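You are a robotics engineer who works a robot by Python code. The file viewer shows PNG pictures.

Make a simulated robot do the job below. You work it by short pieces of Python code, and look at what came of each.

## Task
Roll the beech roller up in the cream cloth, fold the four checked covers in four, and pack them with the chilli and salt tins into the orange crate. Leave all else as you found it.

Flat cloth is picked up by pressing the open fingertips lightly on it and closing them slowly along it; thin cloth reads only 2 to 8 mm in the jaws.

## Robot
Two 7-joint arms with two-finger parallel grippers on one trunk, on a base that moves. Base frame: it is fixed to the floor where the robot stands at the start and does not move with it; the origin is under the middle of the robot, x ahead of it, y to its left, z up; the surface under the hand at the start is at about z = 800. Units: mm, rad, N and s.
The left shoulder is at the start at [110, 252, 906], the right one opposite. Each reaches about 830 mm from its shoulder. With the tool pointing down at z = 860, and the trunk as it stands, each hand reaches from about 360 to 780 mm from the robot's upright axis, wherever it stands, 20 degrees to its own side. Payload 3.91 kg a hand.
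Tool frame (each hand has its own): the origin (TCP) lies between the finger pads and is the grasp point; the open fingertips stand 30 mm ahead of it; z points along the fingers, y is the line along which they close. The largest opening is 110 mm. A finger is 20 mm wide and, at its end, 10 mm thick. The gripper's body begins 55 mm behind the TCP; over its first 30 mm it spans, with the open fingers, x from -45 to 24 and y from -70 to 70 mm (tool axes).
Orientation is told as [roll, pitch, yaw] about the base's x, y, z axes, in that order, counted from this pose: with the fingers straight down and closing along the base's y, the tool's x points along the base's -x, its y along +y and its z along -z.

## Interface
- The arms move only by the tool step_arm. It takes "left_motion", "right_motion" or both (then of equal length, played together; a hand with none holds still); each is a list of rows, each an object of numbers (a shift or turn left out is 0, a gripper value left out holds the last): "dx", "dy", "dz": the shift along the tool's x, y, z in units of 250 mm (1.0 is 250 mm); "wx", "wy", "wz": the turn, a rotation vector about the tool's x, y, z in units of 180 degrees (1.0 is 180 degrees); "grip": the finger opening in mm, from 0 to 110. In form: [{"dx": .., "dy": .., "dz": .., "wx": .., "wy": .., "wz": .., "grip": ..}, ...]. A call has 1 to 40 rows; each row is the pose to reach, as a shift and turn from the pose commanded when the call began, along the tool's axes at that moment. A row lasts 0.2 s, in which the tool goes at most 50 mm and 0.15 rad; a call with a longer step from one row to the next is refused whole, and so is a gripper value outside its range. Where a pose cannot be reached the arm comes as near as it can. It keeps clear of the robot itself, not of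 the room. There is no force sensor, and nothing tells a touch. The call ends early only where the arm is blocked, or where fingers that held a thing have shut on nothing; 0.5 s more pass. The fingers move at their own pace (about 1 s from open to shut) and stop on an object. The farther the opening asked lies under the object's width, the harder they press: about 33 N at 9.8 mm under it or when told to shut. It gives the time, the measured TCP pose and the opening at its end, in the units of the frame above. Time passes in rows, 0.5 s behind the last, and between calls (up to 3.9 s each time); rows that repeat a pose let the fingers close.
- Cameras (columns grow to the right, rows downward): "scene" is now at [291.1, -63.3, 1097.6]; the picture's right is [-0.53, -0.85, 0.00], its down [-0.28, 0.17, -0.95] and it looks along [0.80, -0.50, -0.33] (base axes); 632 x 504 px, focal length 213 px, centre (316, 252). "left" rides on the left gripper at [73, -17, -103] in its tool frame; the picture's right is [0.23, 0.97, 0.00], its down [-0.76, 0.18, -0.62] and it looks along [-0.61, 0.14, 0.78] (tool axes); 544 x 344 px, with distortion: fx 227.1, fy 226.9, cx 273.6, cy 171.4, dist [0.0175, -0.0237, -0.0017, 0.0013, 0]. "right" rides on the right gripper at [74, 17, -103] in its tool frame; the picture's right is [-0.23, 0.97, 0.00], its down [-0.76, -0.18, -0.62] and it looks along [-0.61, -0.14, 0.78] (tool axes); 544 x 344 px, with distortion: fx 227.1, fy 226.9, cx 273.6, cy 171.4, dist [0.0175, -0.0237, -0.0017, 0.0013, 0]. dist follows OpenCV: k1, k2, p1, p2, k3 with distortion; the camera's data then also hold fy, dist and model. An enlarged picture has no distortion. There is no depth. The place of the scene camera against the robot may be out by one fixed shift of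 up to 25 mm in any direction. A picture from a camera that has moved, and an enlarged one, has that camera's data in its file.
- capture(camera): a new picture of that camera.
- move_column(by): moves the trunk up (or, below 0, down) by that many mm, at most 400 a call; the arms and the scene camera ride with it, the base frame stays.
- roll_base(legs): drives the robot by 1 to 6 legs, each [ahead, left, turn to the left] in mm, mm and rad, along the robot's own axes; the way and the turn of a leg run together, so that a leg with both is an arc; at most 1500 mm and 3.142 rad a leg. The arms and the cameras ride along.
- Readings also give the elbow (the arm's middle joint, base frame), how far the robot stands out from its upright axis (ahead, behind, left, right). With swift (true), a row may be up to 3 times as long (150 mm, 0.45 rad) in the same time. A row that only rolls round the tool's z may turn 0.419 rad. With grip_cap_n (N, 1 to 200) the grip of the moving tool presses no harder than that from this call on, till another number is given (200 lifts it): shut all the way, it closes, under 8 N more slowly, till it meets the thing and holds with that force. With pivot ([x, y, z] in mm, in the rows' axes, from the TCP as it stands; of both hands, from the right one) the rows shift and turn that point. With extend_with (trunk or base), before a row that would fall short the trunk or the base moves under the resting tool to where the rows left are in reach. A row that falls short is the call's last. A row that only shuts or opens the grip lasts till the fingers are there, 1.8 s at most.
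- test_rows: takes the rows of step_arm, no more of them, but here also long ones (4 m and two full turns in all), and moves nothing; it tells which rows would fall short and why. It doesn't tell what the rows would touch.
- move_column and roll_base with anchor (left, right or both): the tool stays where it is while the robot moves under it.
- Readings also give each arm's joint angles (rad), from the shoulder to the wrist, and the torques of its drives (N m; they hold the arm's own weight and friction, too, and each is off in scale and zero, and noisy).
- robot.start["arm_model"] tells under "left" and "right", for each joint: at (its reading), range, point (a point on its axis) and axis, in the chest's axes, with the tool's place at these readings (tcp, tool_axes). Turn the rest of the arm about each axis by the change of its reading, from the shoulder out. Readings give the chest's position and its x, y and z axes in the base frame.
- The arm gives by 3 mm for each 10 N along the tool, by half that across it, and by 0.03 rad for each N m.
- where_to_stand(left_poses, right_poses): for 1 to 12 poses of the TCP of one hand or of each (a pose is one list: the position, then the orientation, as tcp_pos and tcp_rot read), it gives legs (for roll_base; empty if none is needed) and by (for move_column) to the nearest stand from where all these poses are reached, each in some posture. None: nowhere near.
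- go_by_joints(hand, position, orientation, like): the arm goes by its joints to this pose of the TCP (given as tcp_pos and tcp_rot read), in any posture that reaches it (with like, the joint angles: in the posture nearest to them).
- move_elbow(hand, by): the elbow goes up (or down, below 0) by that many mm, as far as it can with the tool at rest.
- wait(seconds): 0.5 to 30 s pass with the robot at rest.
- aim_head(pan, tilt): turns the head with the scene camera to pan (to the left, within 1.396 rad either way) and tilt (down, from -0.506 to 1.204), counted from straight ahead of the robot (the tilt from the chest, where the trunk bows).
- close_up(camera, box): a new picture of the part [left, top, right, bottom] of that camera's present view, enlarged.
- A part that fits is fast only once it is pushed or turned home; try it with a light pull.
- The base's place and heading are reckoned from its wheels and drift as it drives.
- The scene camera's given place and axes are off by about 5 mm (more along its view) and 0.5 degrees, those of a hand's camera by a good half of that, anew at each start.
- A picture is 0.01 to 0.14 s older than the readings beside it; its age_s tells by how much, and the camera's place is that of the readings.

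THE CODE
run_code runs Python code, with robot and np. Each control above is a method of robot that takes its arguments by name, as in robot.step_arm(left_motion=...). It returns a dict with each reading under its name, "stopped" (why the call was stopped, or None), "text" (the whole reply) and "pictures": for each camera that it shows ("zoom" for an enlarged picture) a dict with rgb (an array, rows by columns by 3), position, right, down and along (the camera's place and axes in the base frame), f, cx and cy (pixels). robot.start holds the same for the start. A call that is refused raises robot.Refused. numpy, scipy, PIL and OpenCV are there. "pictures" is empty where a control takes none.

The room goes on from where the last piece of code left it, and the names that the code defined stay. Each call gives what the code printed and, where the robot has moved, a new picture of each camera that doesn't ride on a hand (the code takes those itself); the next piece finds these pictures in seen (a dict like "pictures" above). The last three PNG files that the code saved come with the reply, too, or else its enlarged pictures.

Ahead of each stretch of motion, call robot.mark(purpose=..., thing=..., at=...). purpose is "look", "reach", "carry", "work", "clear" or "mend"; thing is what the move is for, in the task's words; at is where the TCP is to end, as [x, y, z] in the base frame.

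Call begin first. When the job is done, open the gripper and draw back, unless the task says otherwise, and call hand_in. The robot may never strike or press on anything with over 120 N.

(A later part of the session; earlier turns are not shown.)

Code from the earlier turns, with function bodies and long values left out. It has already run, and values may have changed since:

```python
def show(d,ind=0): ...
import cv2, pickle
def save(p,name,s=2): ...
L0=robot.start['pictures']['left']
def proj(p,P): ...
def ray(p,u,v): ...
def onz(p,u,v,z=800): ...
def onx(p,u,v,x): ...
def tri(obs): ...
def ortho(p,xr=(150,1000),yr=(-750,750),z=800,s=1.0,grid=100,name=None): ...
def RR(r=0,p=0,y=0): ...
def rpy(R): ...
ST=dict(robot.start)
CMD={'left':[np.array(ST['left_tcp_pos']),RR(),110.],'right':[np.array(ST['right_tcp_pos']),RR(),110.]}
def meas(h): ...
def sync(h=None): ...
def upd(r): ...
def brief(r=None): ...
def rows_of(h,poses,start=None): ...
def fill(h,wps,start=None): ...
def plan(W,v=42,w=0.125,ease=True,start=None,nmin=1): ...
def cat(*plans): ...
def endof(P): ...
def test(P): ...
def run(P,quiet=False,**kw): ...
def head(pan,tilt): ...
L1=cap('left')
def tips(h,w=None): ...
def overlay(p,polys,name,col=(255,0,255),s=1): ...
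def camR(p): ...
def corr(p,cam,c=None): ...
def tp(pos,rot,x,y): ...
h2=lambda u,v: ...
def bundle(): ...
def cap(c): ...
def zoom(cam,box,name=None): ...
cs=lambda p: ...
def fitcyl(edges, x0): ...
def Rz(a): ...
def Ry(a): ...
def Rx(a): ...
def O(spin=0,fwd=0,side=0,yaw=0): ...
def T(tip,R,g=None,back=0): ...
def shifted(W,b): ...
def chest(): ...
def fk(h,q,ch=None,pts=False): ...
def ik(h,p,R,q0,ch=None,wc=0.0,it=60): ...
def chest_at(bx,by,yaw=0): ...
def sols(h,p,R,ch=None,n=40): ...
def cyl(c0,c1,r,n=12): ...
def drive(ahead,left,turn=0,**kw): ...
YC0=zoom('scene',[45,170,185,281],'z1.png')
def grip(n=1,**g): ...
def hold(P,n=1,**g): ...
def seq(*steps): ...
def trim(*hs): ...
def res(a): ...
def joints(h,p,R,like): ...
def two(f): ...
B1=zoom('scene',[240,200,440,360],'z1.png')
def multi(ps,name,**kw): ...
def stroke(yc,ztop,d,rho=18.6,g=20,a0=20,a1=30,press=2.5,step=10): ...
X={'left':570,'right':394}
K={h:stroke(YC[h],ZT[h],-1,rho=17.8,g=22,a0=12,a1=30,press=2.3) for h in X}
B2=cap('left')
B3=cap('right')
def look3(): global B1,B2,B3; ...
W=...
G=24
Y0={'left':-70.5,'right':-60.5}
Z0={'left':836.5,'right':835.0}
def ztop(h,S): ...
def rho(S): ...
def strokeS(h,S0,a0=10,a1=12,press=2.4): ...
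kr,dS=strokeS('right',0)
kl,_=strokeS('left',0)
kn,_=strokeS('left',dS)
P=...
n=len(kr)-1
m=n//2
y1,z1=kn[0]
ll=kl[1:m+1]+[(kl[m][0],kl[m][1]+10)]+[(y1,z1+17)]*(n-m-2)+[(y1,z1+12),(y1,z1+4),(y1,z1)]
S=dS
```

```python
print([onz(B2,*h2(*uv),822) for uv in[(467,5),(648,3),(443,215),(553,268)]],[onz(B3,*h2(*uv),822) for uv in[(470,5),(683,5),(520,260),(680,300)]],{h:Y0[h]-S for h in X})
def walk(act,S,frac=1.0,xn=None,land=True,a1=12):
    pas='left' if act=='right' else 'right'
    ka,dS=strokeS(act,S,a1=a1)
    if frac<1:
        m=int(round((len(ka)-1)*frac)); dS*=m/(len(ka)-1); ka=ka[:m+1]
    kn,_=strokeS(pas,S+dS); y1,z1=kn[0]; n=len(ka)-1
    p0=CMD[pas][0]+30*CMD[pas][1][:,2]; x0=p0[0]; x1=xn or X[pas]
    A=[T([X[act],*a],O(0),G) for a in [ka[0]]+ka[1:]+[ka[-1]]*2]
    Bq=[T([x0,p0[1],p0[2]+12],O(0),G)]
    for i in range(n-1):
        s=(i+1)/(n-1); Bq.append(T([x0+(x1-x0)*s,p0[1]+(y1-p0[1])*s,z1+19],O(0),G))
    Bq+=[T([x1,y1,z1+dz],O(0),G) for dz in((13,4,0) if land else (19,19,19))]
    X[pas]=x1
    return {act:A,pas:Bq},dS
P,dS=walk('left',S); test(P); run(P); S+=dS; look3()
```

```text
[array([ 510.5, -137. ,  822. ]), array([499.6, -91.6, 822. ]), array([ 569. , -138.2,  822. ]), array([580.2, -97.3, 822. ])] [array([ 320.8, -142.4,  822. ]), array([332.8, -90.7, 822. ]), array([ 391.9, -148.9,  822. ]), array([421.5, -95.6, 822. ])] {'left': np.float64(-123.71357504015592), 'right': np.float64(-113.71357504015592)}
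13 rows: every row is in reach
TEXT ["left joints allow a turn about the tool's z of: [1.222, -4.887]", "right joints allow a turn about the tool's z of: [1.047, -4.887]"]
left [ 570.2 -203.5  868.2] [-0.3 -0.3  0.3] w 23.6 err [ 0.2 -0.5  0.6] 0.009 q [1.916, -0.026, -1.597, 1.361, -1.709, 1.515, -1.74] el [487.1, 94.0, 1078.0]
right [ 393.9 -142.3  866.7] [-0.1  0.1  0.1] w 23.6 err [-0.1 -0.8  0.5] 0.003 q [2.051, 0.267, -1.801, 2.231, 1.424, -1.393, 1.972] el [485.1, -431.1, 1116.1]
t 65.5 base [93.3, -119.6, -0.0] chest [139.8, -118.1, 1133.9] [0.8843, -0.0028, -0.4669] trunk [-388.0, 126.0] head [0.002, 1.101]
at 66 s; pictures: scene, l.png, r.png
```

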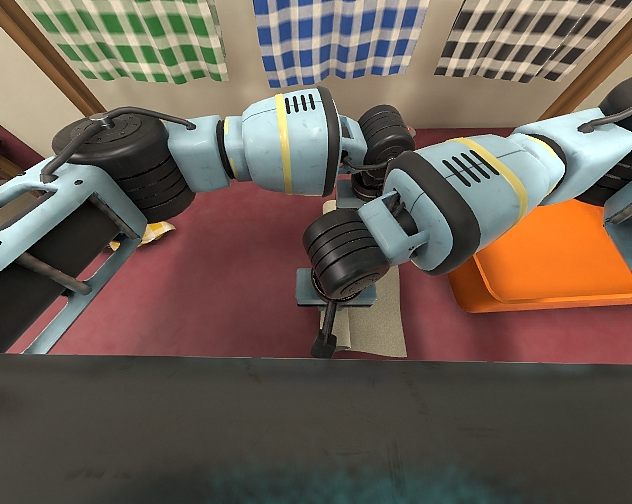

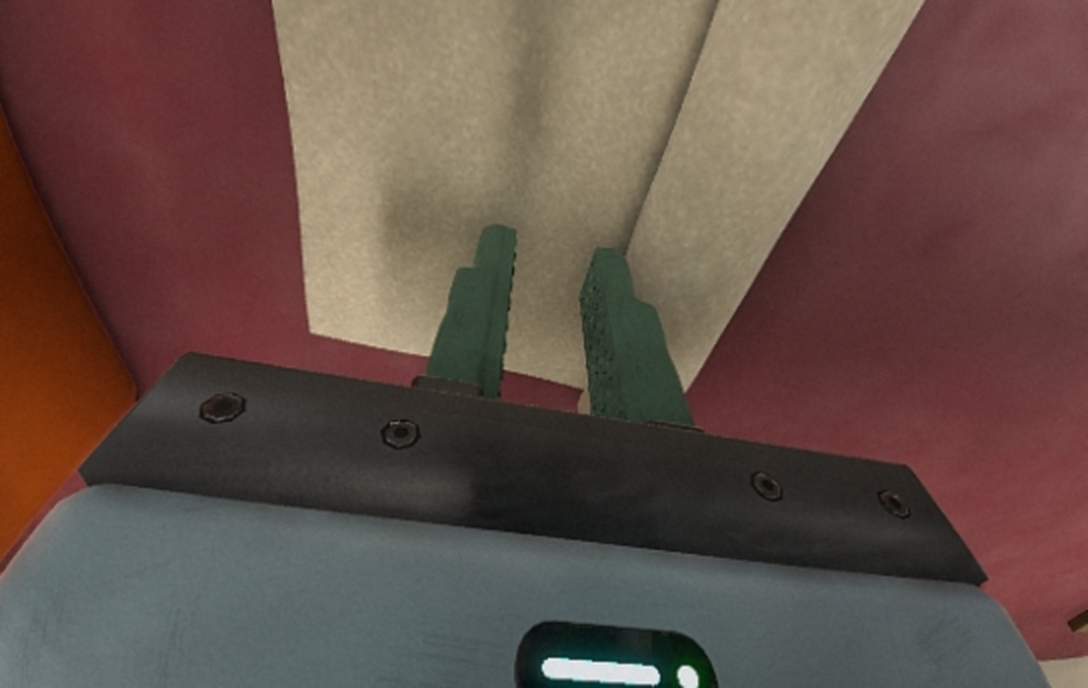

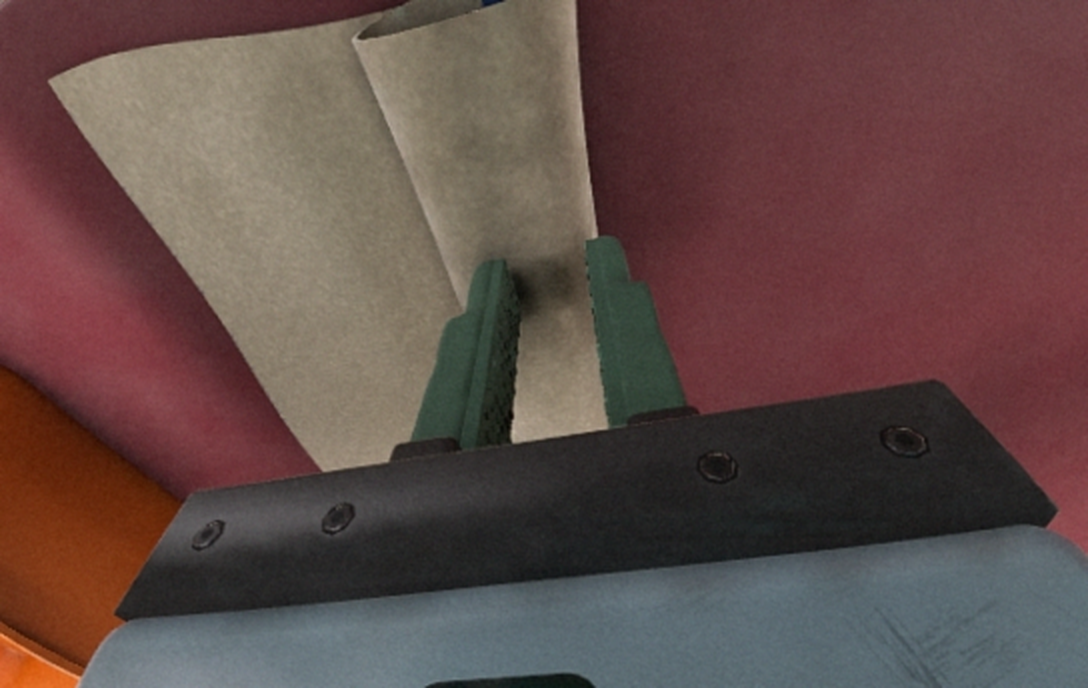

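```python
def sil(p,uvs,r=20,zc=821):
    "for silhouette pixels: y of a roll's centre (radius r, axis along x at height zc) if it lies on the -y / +y side of the ray"
    out=[]
    for uv in uvs:
        o,d=ray(p,*h2(*uv)); q=o+d*(zc-o[2])/d[2]; k=r*np.hypot(d[1],d[2])/abs(d[2]); out.append(np.array([q[0],q[1],q[1]-k,q[1]+k]))
    return np.array(out)
print('L back',sil(B2,[(923,3),(780,238),(690,392)])[:,[0,1,2]],'L front',sil(B2,[(718,3),(628,248)])[:,[0,1,3]])
print('R back',sil(B3,[(577,5),(585,150),(596,235)])[:,[0,1,2]],'R front',sil(B3,[(355,45),(420,200),(465,308)])[:,[0,1,3]])
print({h:Y0[h]-S for h in X},{h:ztop(h,S) for h in X})
B4=zoom('right',[150,0,330,114],'r.png')
```

```text
L back [[ 482.8 -125.7 -149.5]
 [ 551.7 -126.9 -150.7]
 [ 629.  -125.7 -149.6]] L front [[ 495.9 -177.8 -157. ]
 [ 567.2 -177.1 -156.3]]
R back [[ 326.9 -119.2 -139.2]
 [ 361.6 -123.3 -143.3]
 [ 389.2 -124.4 -144.4]] R front [[ 321.9 -177.6 -156.3]
 [ 364.6 -177.4 -156.1]
 [ 407.3 -177.4 -156.1]]
{'left': np.float64(-177.02648299017528), 'right': np.float64(-167.02648299017528)} {'left': np.float64(840.4482813393333), 'right': np.float64(838.9482813393333)}
at 66 s; pictures: r.png
```

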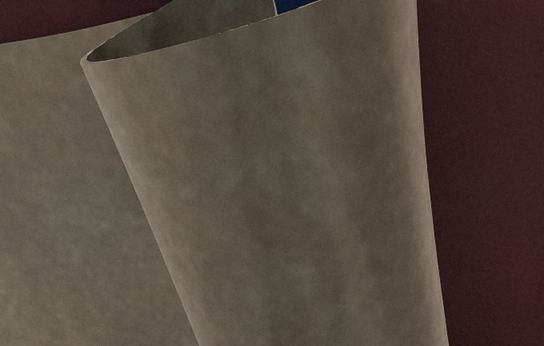

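```python
def strokeU(yc,zt,u0,u1,rho=19,g=24,press=2.6,step=11,rise=1.2):
    us=np.linspace(u0,u1,300); S=0; out=[]
    for i,u in enumerate(us):
        dist=min(max(a,-b,0) for a,b in[(u+g/2,u+g/2+10),(u-g/2-10,u-g/2)])
        c=np.sqrt(1-(dist/rho)**2)
        if i: S+=(us[1]-us[0])/c
        out.append((S+u,rho*c-rho+rise*S/42))
    out=np.array(out); n=max(1,int(np.ceil((out[-1,0]-out[0,0])/step)))
    return [(yc-a,zt+np.interp(a,out[:,0],out[:,1])-press) for a in np.linspace(out[0,0],out[-1,0],n+1)],S
def tipof(h): return CMD[h][0]+30*CMD[h][1][:,2]
def walk(act,yc,zt,u1=19,un=-20,xn=None,land=True):
    "yc, zt: dicts of the roll's centre and top at each hand"
    pas='left' if act=='right' else 'right'
    u0=yc[act]-tipof(act)[1]
    ka,dS=strokeU(yc[act],zt[act],u0,u1); n=len(ka)-1
    y1,z1=strokeU(yc[pas]-dS,zt[pas]+1.2*dS/42,un,un+1)[0][0]
    p0=tipof(pas); x1=xn or X[pas]
    A=[T([X[act],*a],O(0),G) for a in ka+[ka[-1]]*2]
    Bq=[T([p0[0],p0[1],p0[2]+12],O(0),G)]
    for i in range(n-1):
        s=(i+1)/(n-1); Bq.append(T([p0[0]+(x1-p0[0])*s,p0[1]+(y1-p0[1])*s,z1+21],O(0),G))
    Bq+=[T([x1,y1,z1+dz],O(0),G) for dz in((13,4,0) if land else (21,21,21))]
    X[pas]=x1; print('u0',round(u0,1),'dS',round(dS,1),'expect',{h:round(yc[h]-dS,1) for h in yc})
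    return {act:A,pas:Bq}
P=walk('right',{'left':-151,'right':-146},{'left':839,'right':837.3}); run(P); look3()
```

```text
u0 -4.5 dS 25.2 expect {'left': np.float64(-176.2), 'right': np.float64(-171.2)}
TEXT ["left joints allow a turn about the tool's z of: [1.222, -4.887]", "right joints allow a turn about the tool's z of: [1.047, -4.887]"]
left [ 570.1 -156.7  869.3] [-0.4 -0.4  0.2] w 23.6 err [ 0.1 -0.5  2.2] 0.010 q [1.918, 0.117, -1.595, 1.513, -1.71, 1.515, -1.735] el [488.9, 142.0, 1078.1]
right [ 393.4 -190.9  867.1] [ 0.  -0.1  0.2] w 23.6 err [-0.6 -0.7  1.7] 0.003 q [2.072, 0.426, -1.838, 2.344, 1.396, -1.377, 1.927] el [470.8, -481.9, 1121.9]
t 67.4 base [93.2, -119.6, -0.0] chest [139.2, -118.0, 1134.0] [0.8846, -0.0028, -0.4664] trunk [-388.0, 126.0] head [0.002, 1.101]
at 68 s; pictures: scene, l.png, r.png
```

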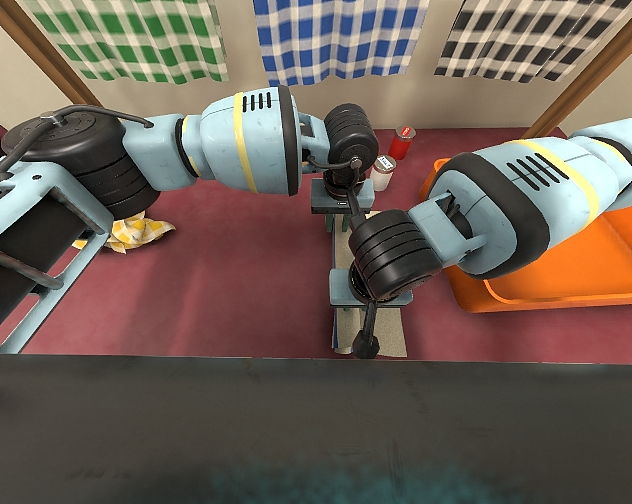

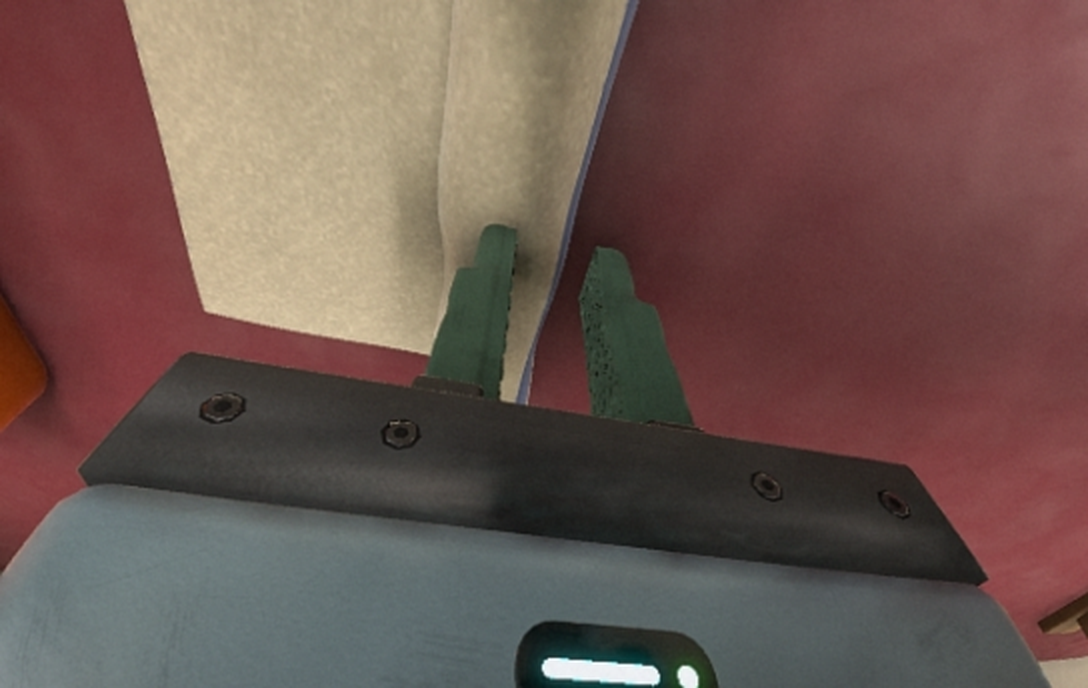

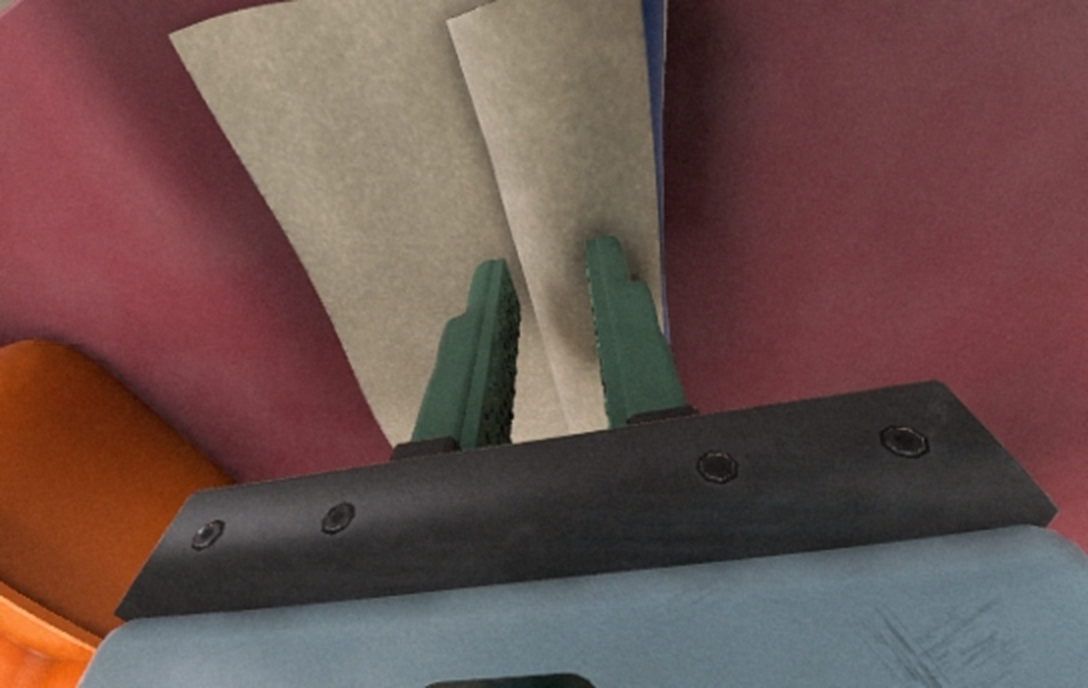

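```python
def istable(rgb):
    a=rgb.astype(float); return (a[...,0]>1.32*a[...,1])&(a[...,2]>0.85*a[...,1])&(a[...,0]>1.15*a[...,2])
def backedge(p,rows=(5,30,55,80,105),r=21,zc=822):
    m=istable(cv2.GaussianBlur(p['rgb'],(3,3),0)); uvs=[]
    for v in rows:
        u=500
        while u>0 and m[v,u-2:u+1].any(): u-=1
        uvs.append((2*u+1.5,2*v+.5))
    return sil(p,uvs,r,zc)[:,[0,2]]
print(backedge(B2).tolist().__repr__()[:0],backedge(B2),backedge(B3))
```

```text
[[ 502.3 -172.3]
 [ 514.  -173.2]
 [ 526.8 -173.2]
 [ 541.4 -173.1]
 [ 558.  -173.1]] [[ 332.8 -167.5]
 [ 343.6 -168.7]
 [ 355.7 -170. ]
 [ 369.4 -170.9]
 [ 385.2 -171.9]]
at 68 s; pictures: none, as the robot has not moved
```

```python
P=walk('left',{'left':-174,'right':-172.5},{'left':839.6,'right':837.5},xn=400); test(P); run(P); look3(); print(backedge(B2),backedge(B3))
```

```text
u0 -17.8 dS 38.7 expect {'left': np.float64(-212.7), 'right': np.float64(-211.2)}
10 rows: every row is in reach
TEXT ["left joints allow a turn about the tool's z of: [1.222, -5.061]", "right joints allow a turn about the tool's z of: [1.047, -4.887]"]
left [ 570.7 -231.7  869.2] [-0.2 -0.4  0.3] w 23.8 err [0.7 0.  1.1] 0.009 q [1.916, -0.117, -1.593, 1.253, -1.707, 1.517, -1.758] el [482.0, 64.0, 1077.8]
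right [ 400.3 -191.6  866.9] [-0.2  0.   0.1] w 23.6 err [ 0.3 -0.4  0.9] 0.004 q [2.079, 0.433, -1.841, 2.327, 1.405, -1.372, 1.902] el [471.1, -484.0, 1124.0]
t 70.2 base [93.2, -119.6, -0.0] chest [139.7, -118.0, 1133.9] [0.8844, -0.0028, -0.4668] trunk [-388.0, 126.0] head [0.002, 1.101]
[[ 494.2 -212.7]
 [ 505.8 -212.7]
 [ 518.8 -213.2]
 [ 533.5 -213.7]
 [ 550.3 -214.3]] [[ 331.4 -203.4]
 [ 342.  -205.1]
 [ 354.1 -206.5]
 [ 367.9 -207.5]
 [ 383.9 -207.4]]
at 70 s; pictures: scene, l.png, r.png
```

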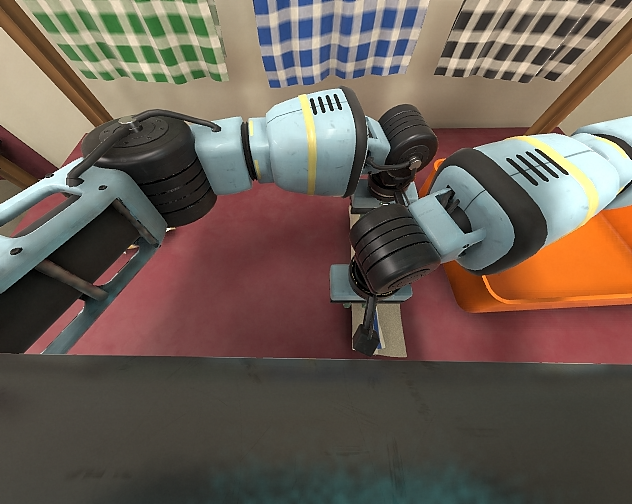

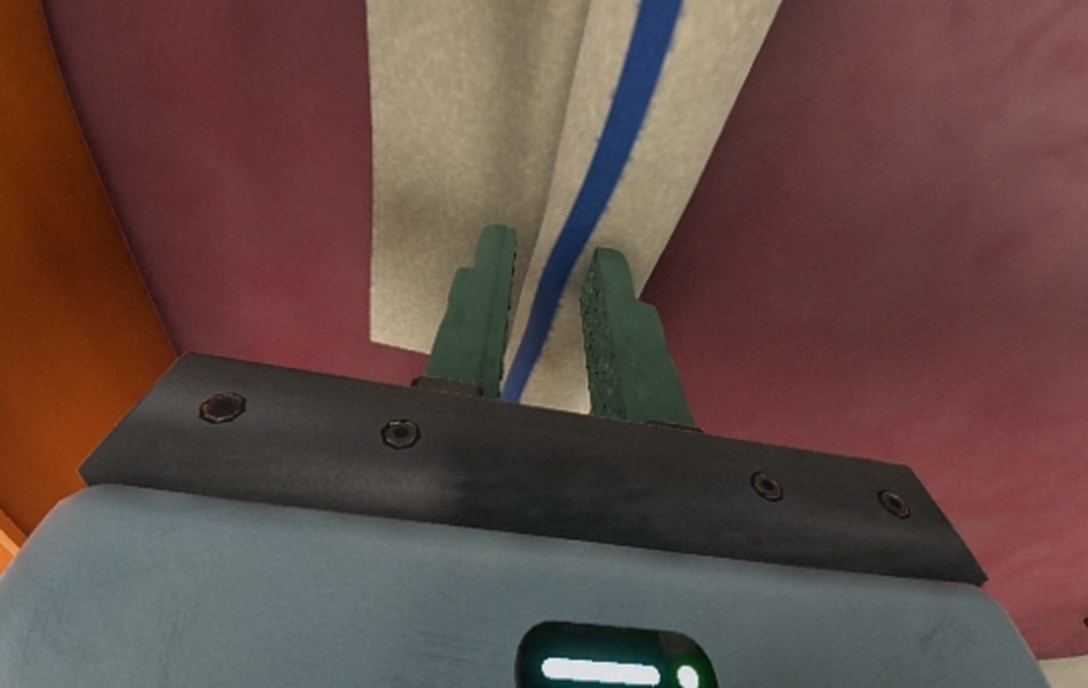

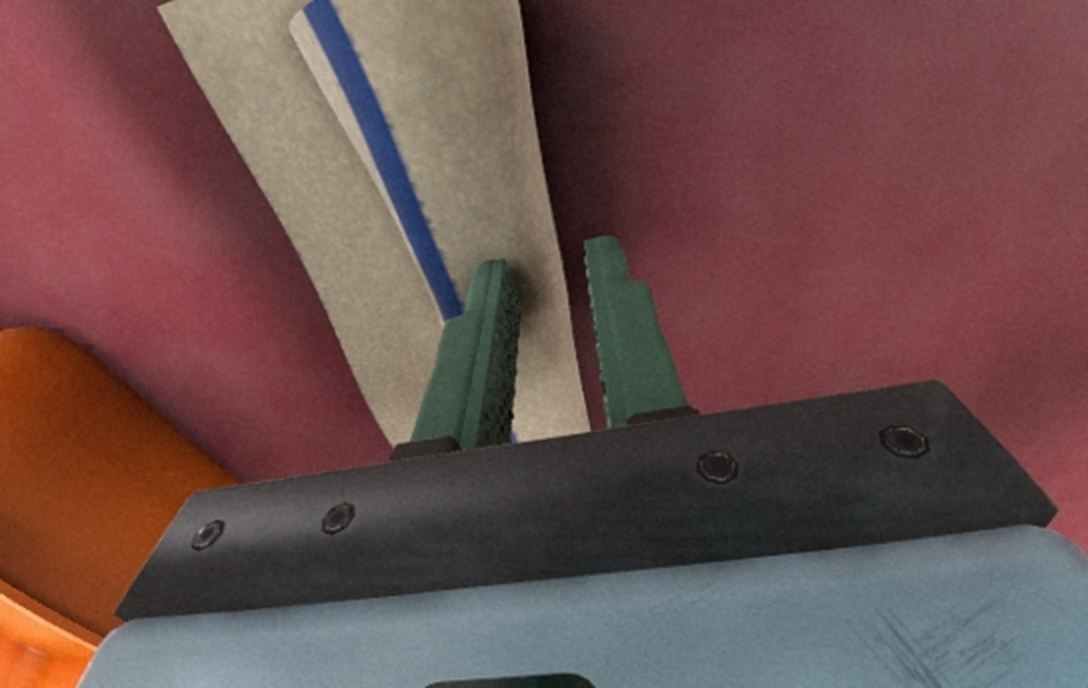

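```python
P=walk('right',{'left':-214.5,'right':-209},{'left':839.0,'right':836.8},u1=21,xn=578); test(P); run(P); look3(); print(backedge(B2),backedge(B3))
```

```text
u0 -17.8 dS 40.7 expect {'left': np.float64(-255.2), 'right': np.float64(-249.7)}
11 rows: every row is in reach
TEXT ["left joints allow a turn about the tool's z of: [1.222, -4.887]", "right joints allow a turn about the tool's z of: [1.222, -4.712]"]
left [ 578.4 -235.7  870.7] [-0.6 -0.4  0.3] w 23.6 err [ 0.4 -0.5  3.1] 0.013 q [1.922, -0.134, -1.588, 1.208, -1.703, 1.513, -1.787] el [481.0, 59.0, 1079.3]
right [ 399.3 -270.5  867.4] [-0.1 -0.2  0.2] w 23.6 err [-0.7  0.2  2. ] 0.005 q [2.121, 0.719, -1.908, 2.464, 1.363, -1.351, 1.754] el [424.8, -568.9, 1129.9]
t 72.8 base [93.2, -119.6, -0.0] chest [139.4, -117.8, 1133.1] [0.8839, -0.0029, -0.4677] trunk [-388.0, 126.0] head [0.002, 1.101]
[[ 511.1 -253.9]
 [ 522.7 -254. ]
 [ 535.7 -254.1]
 [ 550.4 -254.2]
 [ 567.1 -253.6]] [[ 338.2 -248.2]
 [ 348.9 -250. ]
 [ 361.  -251.4]
 [ 374.9 -251.9]
 [ 390.9 -251.8]]
at 73 s; pictures: scene, l.png, r.png
```

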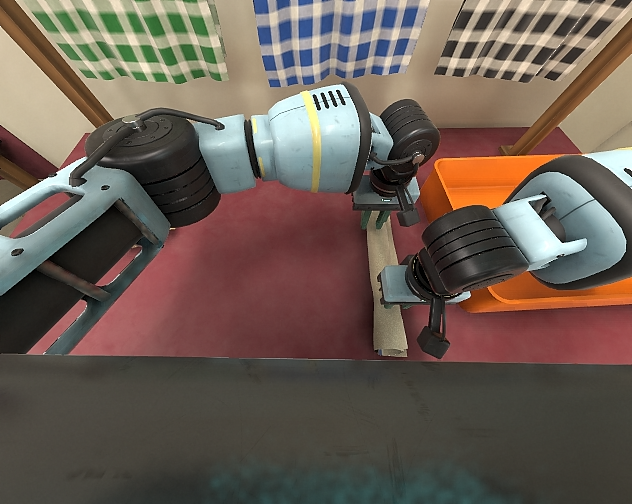

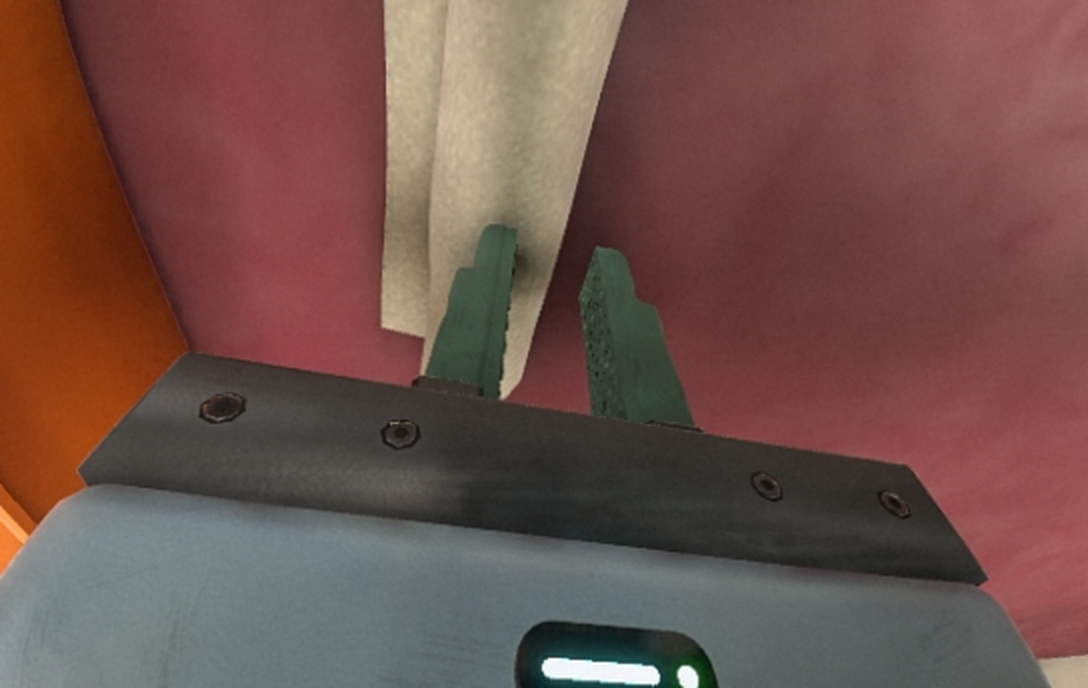

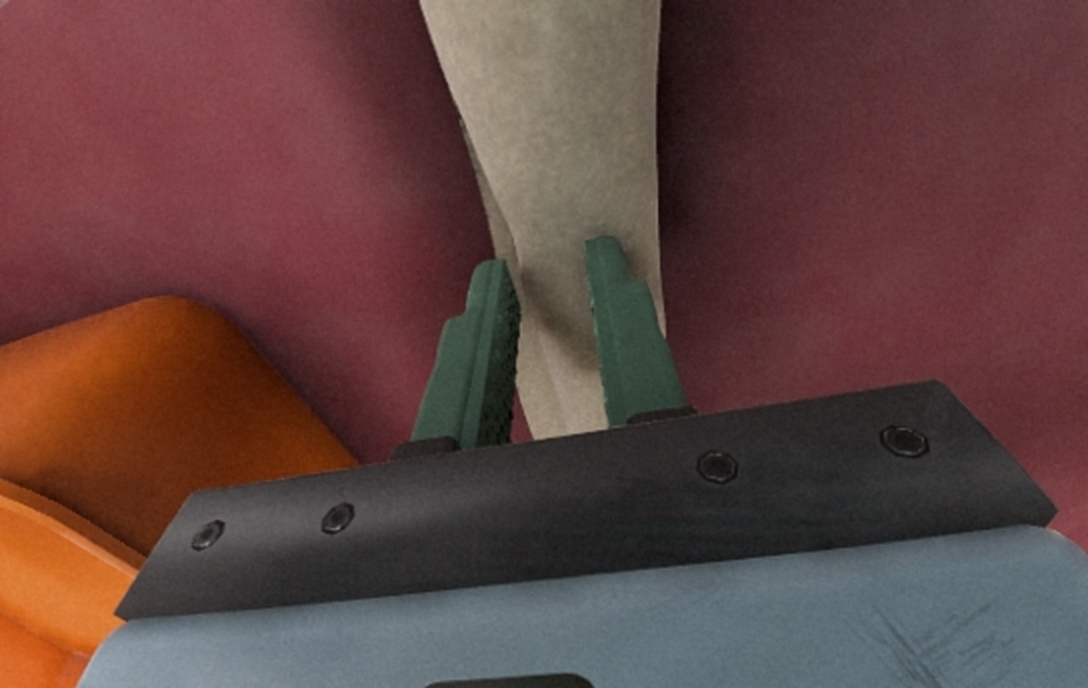

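```python
import copy
Xs=dict(X); CMDs=copy.deepcopy(CMD)
P=walk('left',{'left':-254.5,'right':-252},{'left':840.6,'right':838.2},u1=3,xn=410,un=-21)
CMD.update(endof(P))
P2=walk('right',{'left':-277,'right':-274.5},{'left':841.2,'right':838.8},u1=22,land=False)
CMD.update(CMDs); X.update(Xs)
P2['left']=[P2['left'][0]]*len(P2['left'])
test(cat(P,P2));
```

```text
u0 -19.3 dS 23.9 expect {'left': np.float64(-278.4), 'right': np.float64(-275.9)}
u0 -19.6 dS 43.6 expect {'left': np.float64(-320.6), 'right': np.float64(-318.1)}
19 rows: left hand would fall short: row 6, 9, 10, 11, 12, 13, 14, 15, 16, 17, 18, 19 (row 6: the arm would meet the robot's body; short by 4.0 mm and 0.0 rad; no clear posture reaches the last pose from here; it does with the base 0.0 mm ahead and -100.0 to the left; it does with the tool turned by [-0.262, 0.0, 0.0] rad about the base axes; with extend_with the robot looks for a place from which the rows are in reach)
at 73 s; pictures: scene
```

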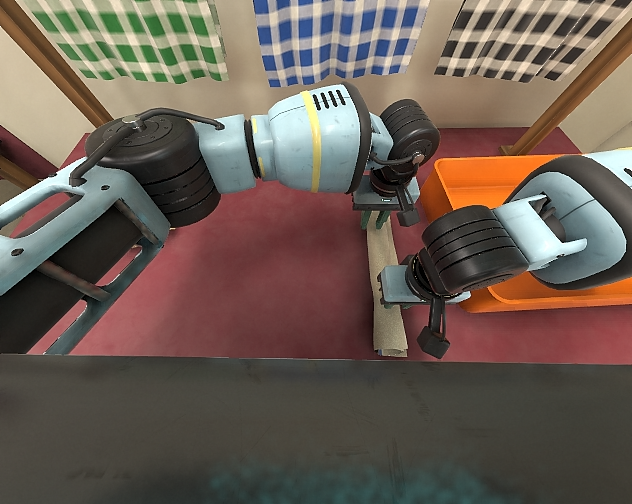

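```python
P=walk('left',{'left':-254.5,'right':-252},{'left':840.6,'right':838.2},u1=-1.5,xn=410,un=-21)
test(P); run(P); look3(); print(backedge(B2),backedge(B3))
```

```text
u0 -19.3 dS 18.4 expect {'left': np.float64(-272.9), 'right': np.float64(-270.4)}
7 rows: every row is in reach
TEXT ["left joints allow a turn about the tool's z of: [1.047, -4.887]", "right joints allow a turn about the tool's z of: [1.222, -4.712]"]
left [ 578.3 -271.   868.7] [-0.5 -0.4  0.2] w 23.8 err [0.3 0.4 3.3] 0.012 q [1.913, -0.26, -1.592, 1.037, -1.702, 1.504, -1.833] el [468.0, 18.1, 1080.0]
right [ 409.6 -249.5  868. ] [-0.2 -0.1  0.2] w 23.6 err [-0.4 -0.1  1.9] 0.004 q [2.11, 0.642, -1.887, 2.402, 1.388, -1.353, 1.768] el [440.2, -547.1, 1131.1]
t 74.7 base [93.2, -119.6, -0.0] chest [139.3, -118.0, 1134.4] [0.8847, -0.0028, -0.4661] trunk [-388.0, 126.0] head [0.002, 1.101]
[[ 506.7 -272.2]
 [ 518.2 -272.2]
 [ 531.1 -272.9]
 [ 545.7 -273. ]
 [ 562.3 -273.1]] [[ 339.6 -265.5]
 [ 350.5 -266.4]
 [ 363.  -266.4]
 [ 376.8 -267.5]
 [ 392.6 -268.8]]
at 75 s; pictures: scene, l.png, r.png
```

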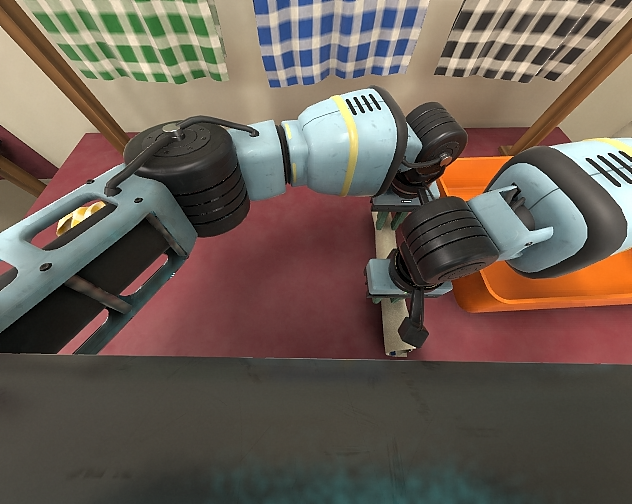

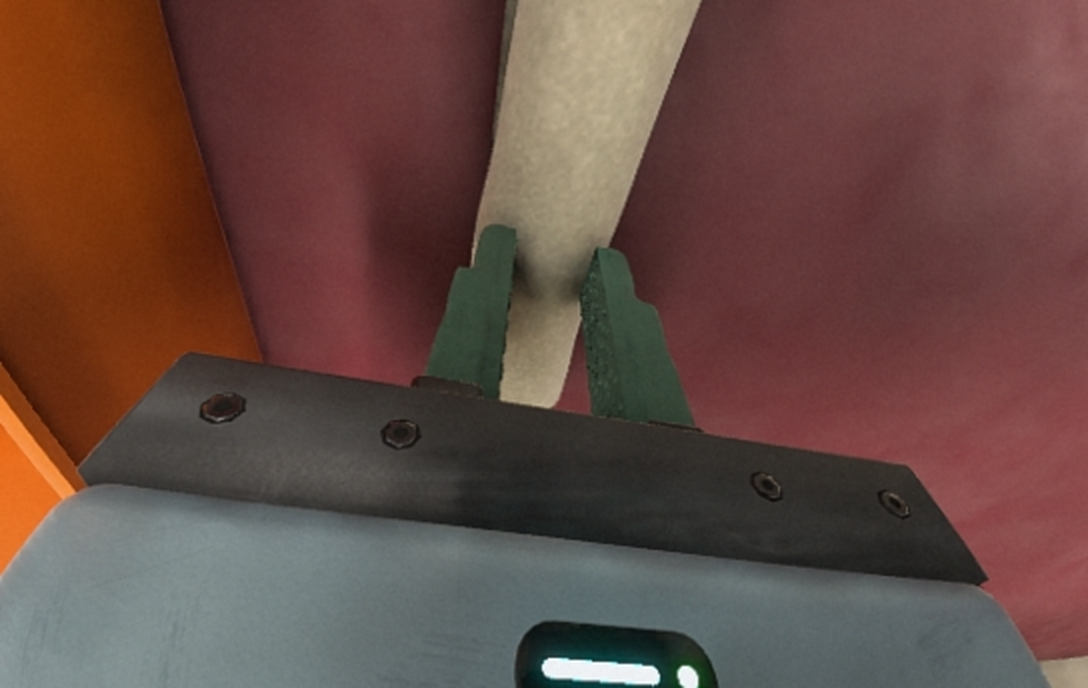

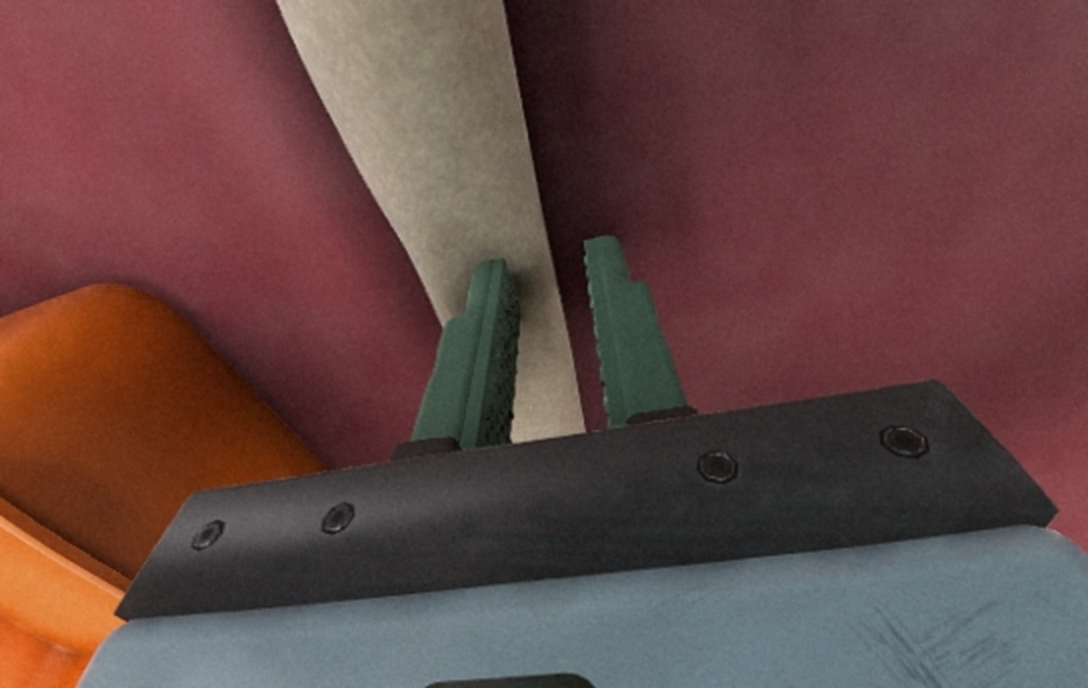

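```python
ka,dS=strokeU(-269.5,838.2,-269.5-tipof('right')[1],22,rise=-0.5,press=2.8); print(dS,ka[-1])
A=[T([410,*a],O(0),G) for a in ka+[ka[-1]]]
Lp=plan({'left':[T([578,-268,862],O(0),G),T([560,-150,890],O(0),30),T([540,-20,900],O(0),40)]},v=34)['left']
n=max(len(A),len(Lp)); A+=[A[-1]]*(n-len(A)); Lp+=[Lp[-1]]*(n-len(Lp))
P={'left':Lp,'right':A}; test(P); run(P); look3(); print(backedge(B3)); B4=zoom('scene',[340,190,550,358],'l.png')
```

```text
44.085310767605634 (np.float64(-335.5853107676056), np.float64(834.8751748718144))
10 rows: every row is in reach
TEXT ["left joints allow a turn about the tool's z of: [1.222, -4.712]", "right joints allow a turn about the tool's z of: [1.396, -4.538]"]
left [538.8 -19.8 929.4] [-0.3 -0.2  0.2] w 39.6 err [-1.2  0.2 -0.6] 0.008 q [1.986, 0.541, -1.501, 1.948, -1.618, 1.62, -1.731] el [459.1, 279.0, 1104.1]
right [ 409.2 -335.7  867.3] [0.3 0.  0.2] w 23.6 err [-0.8 -0.1  2.4] 0.006 q [2.162, 0.983, -1.963, 2.487, 1.361, -1.335, 1.513] el [363.9, -632.2, 1134.2]
t 77.1 base [93.3, -119.6, -0.0] chest [139.7, -117.9, 1132.8] [0.8837, -0.0029, -0.4681] trunk [-388.0, 126.0] head [0.002, 1.101]
[[ 348.4 -311.9]
 [ 359.6 -311.5]
 [ 372.4 -310.1]
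 [ 386.8 -309. ]
 [ 403.  -308.4]]
at 77 s; pictures: scene, r.png, l.png
```

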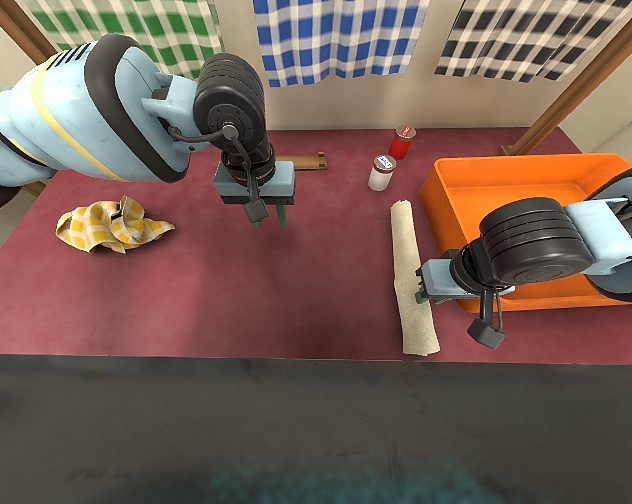

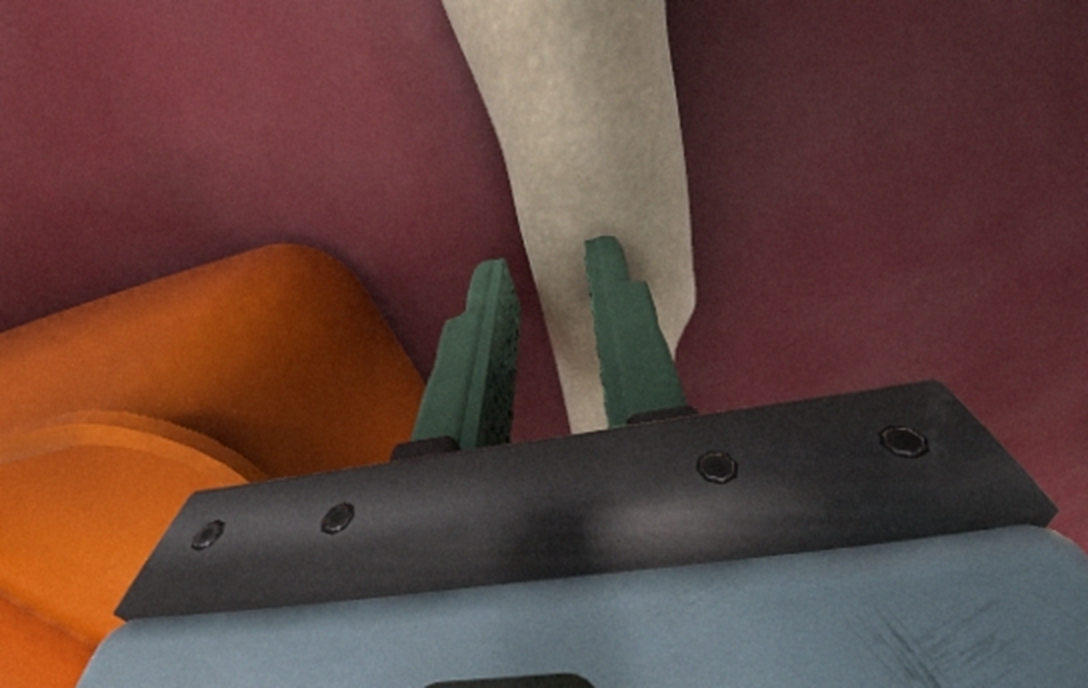

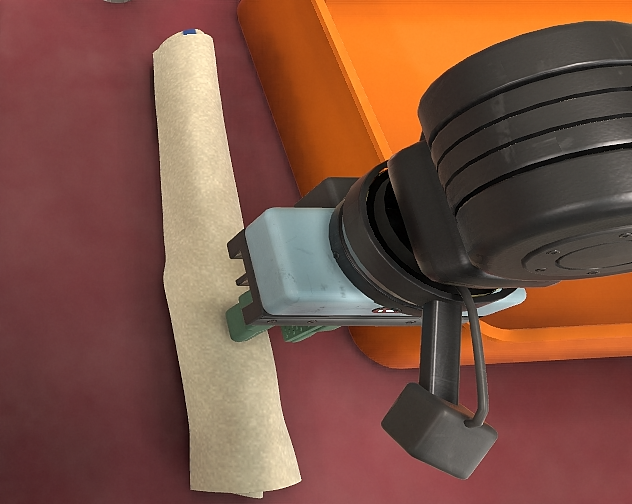

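```python
save(B2,'l.png'); B4=zoom('left',[0,0,250,158],'z1.png'); B5=zoom('left',[0,130,130,212],'z2.png')
```

```text
at 77 s; pictures: l.png, z1.png, z2.png
```

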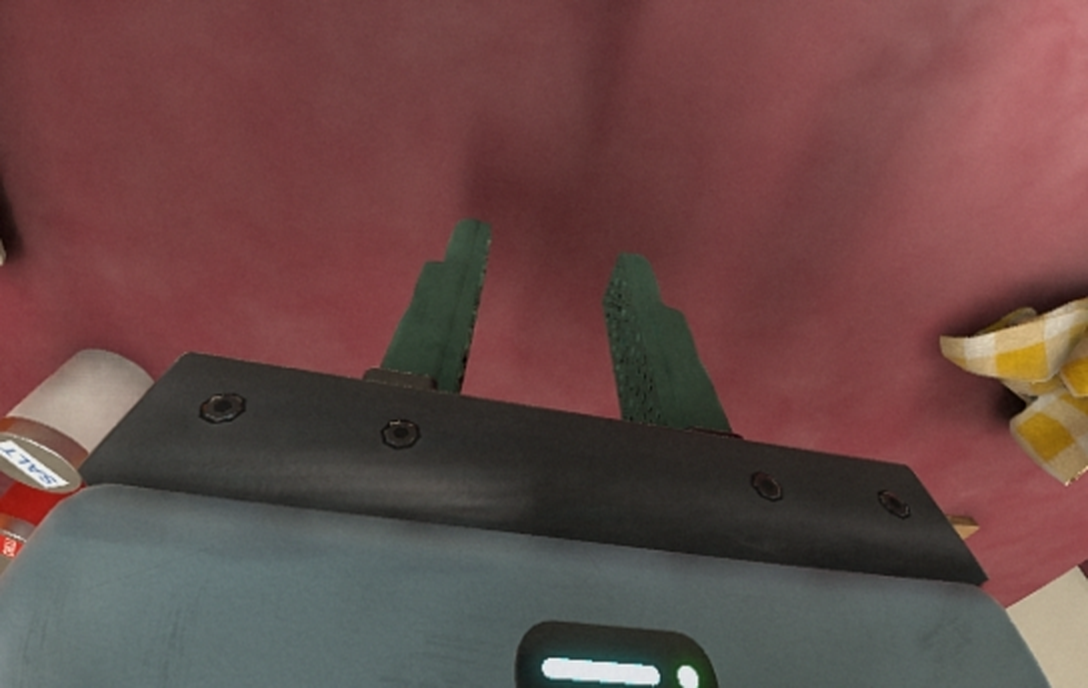

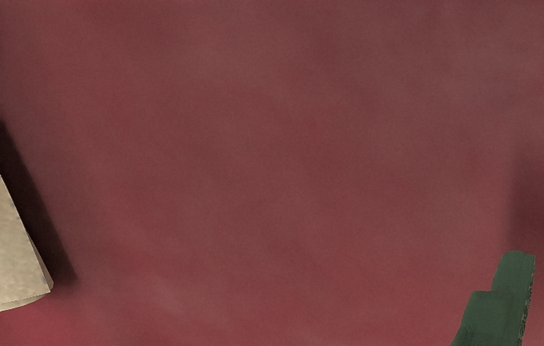

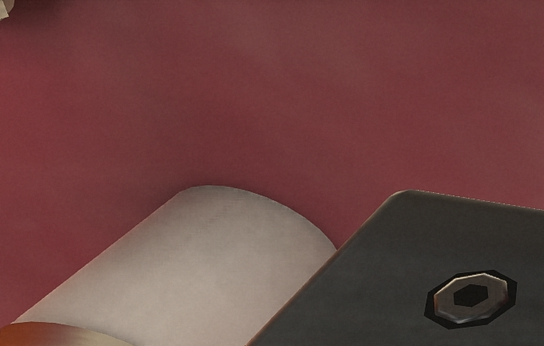

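```python
robot.mark(purpose='clear',thing='rolled beech roller',at=[440,-325,930])
t=tipof('right')
P=seq(({'right':[T(t+[0,0,8],O(0))]},dict(v=4)),({'right':[T(t+[12,3,35],O(0)),T([445,-320,895],O(0),40)]},dict(v=25)))
test(P); run(P); look3(); print(backedge(B3)); B4=zoom('scene',[340,190,550,358],'l.png')
```

```text
6 rows: every row is in reach
TEXT ["right joints allow a turn about the tool's z of: [1.571, -4.363]"]
left [539.1 -20.7 929.2] [-0.2 -0.2  0.2] w 39.6 err [-0.9 -0.7 -0.8] 0.007 q [1.988, 0.539, -1.501, 1.946, -1.618, 1.62, -1.73] el [458.8, 277.9, 1103.9]
right [ 444.4 -320.5  925.3] [-0.2  0.   0.1] w 39.6 err [-0.6 -0.5  0.3] 0.004 q [2.293, 0.913, -1.859, 2.388, 1.595, -1.401, 1.447] el [377.7, -617.0, 1166.9]
t 78.9 base [93.2, -119.6, -0.0] chest [140.0, -118.1, 1132.5] [0.8833, -0.0028, -0.4687] trunk [-388.0, 126.0] head [0.002, 1.101]
[[ 382.8 -312.2]
 [ 398.1 -313.3]
 [ 415.5 -313.8]
 [ 434.9 -315.1]
 [ 457.2 -316.6]]
at 79 s; pictures: scene, r.png, l.png
```

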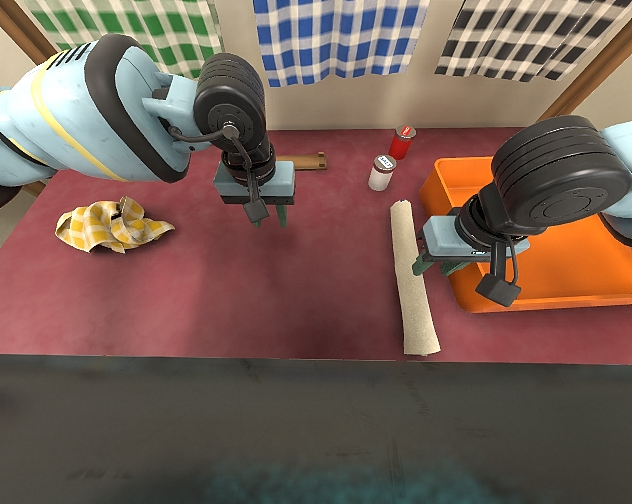

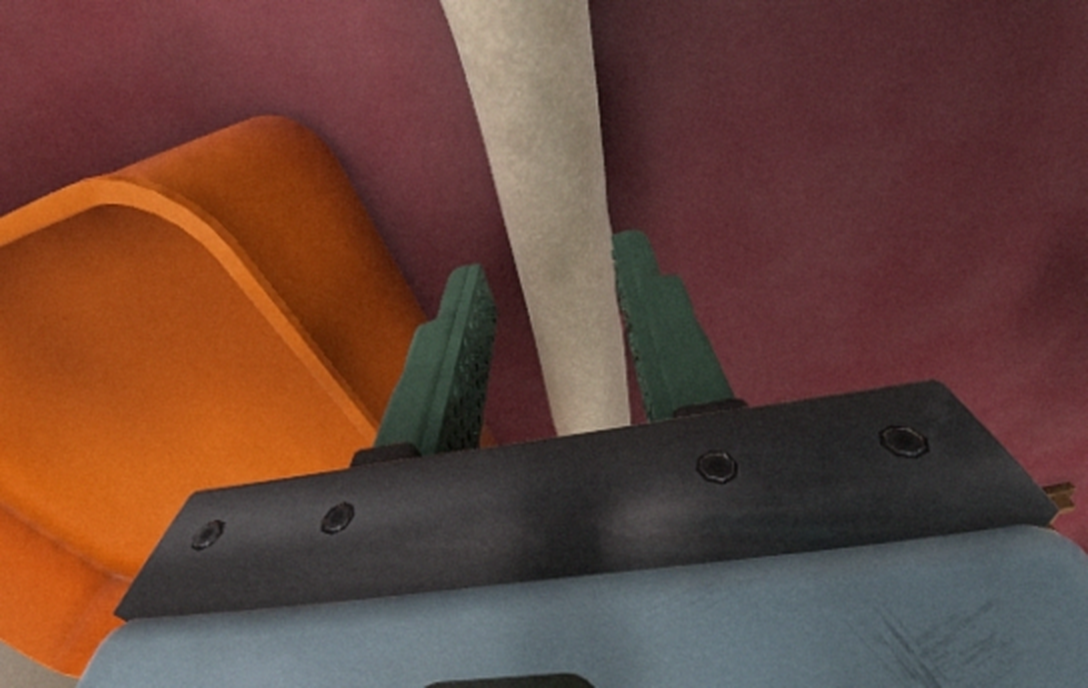

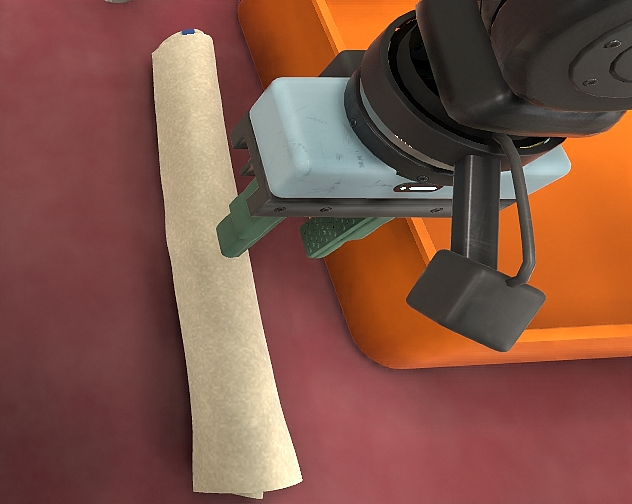

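```python
YA=zoom('scene',[50,180,130,262],'z1.png'); YB=zoom('scene',[100,185,180,262],'z2.png'); YL=zoom('left',[440,130,544,260],'z3.png')
c1=tri([(YC0,588,268),(corr(L1,'left'),*h2(512,376)),(B2,*h2(941,338))]); print(c1)
c2=tri([(YC0,362,378),(corr(L1,'left'),*h2(651,328)),(corr(L0,'left'),*h2(855,277))]); print(c2)
```

```text
(array([586. , 239.5, 804.5]), [1.2, 0.5, 0.9])
(array([514.7, 334.2, 803. ]), [2.7, 0.7, 2.0])
at 79 s; pictures: z1.png, z2.png, z3.png
```

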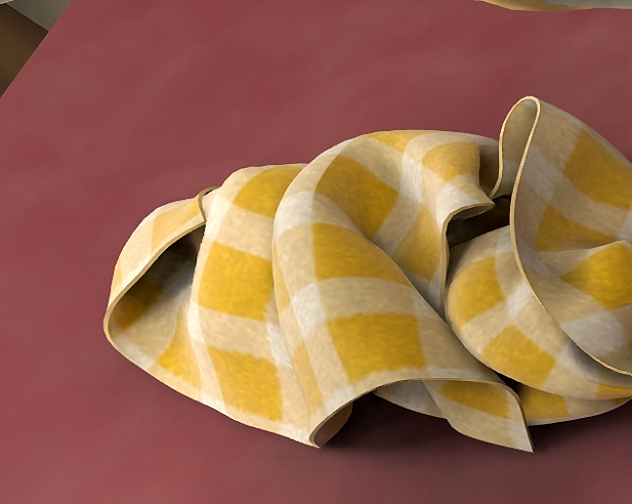

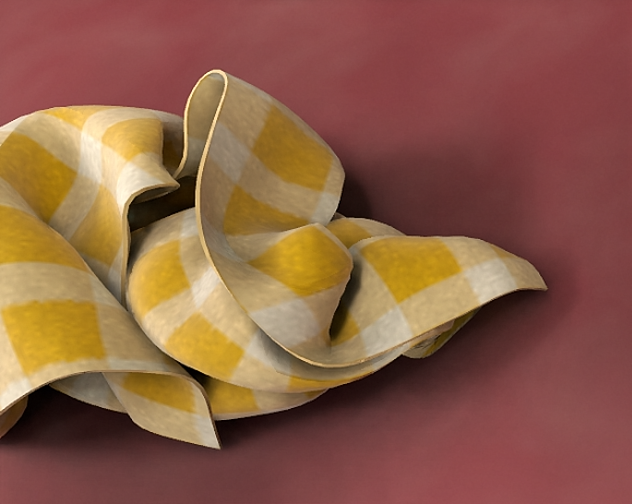

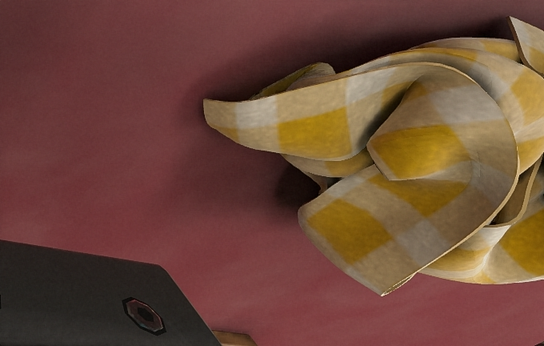

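```python
robot.mark(purpose='reach',thing='yellow checked cover',at=[527,345,832])
drive(0,300); print(ST['stands out']); trim(); look3(); YL2=B2; YR2=B3; YS2=B1
B4=zoom('left',[150,20,450,210],'z1.png')
```

```text
left [540.1 277.7 928.9] [-0.3 -0.2 -0.1] w 39.6 err [-1.  -0.3 -1.1] 0.007 q [1.988, 0.541, -1.501, 1.948, -1.618, 1.62, -1.731] el [462.1, 576.0, 1104.0]
right [444.1 -21.8 925.5] [-0.2  0.  -0.2] w 39.6 err [-0.2 -0.4  0.5] 0.005 q [2.292, 0.913, -1.857, 2.388, 1.595, -1.401, 1.447] el [376.2, -319.0, 1167.1]
t 81.9 base [93.8, 182.0, -0.005] chest [140.5, 182.2, 1132.6] [0.8833, -0.0082, -0.4688] trunk [-387.0, 127.0] head [0.002, 1.101]
[490.0, 300.0, 460.0, 570.0]
at 82 s; pictures: scene, l.png, r.png, z1.png
```

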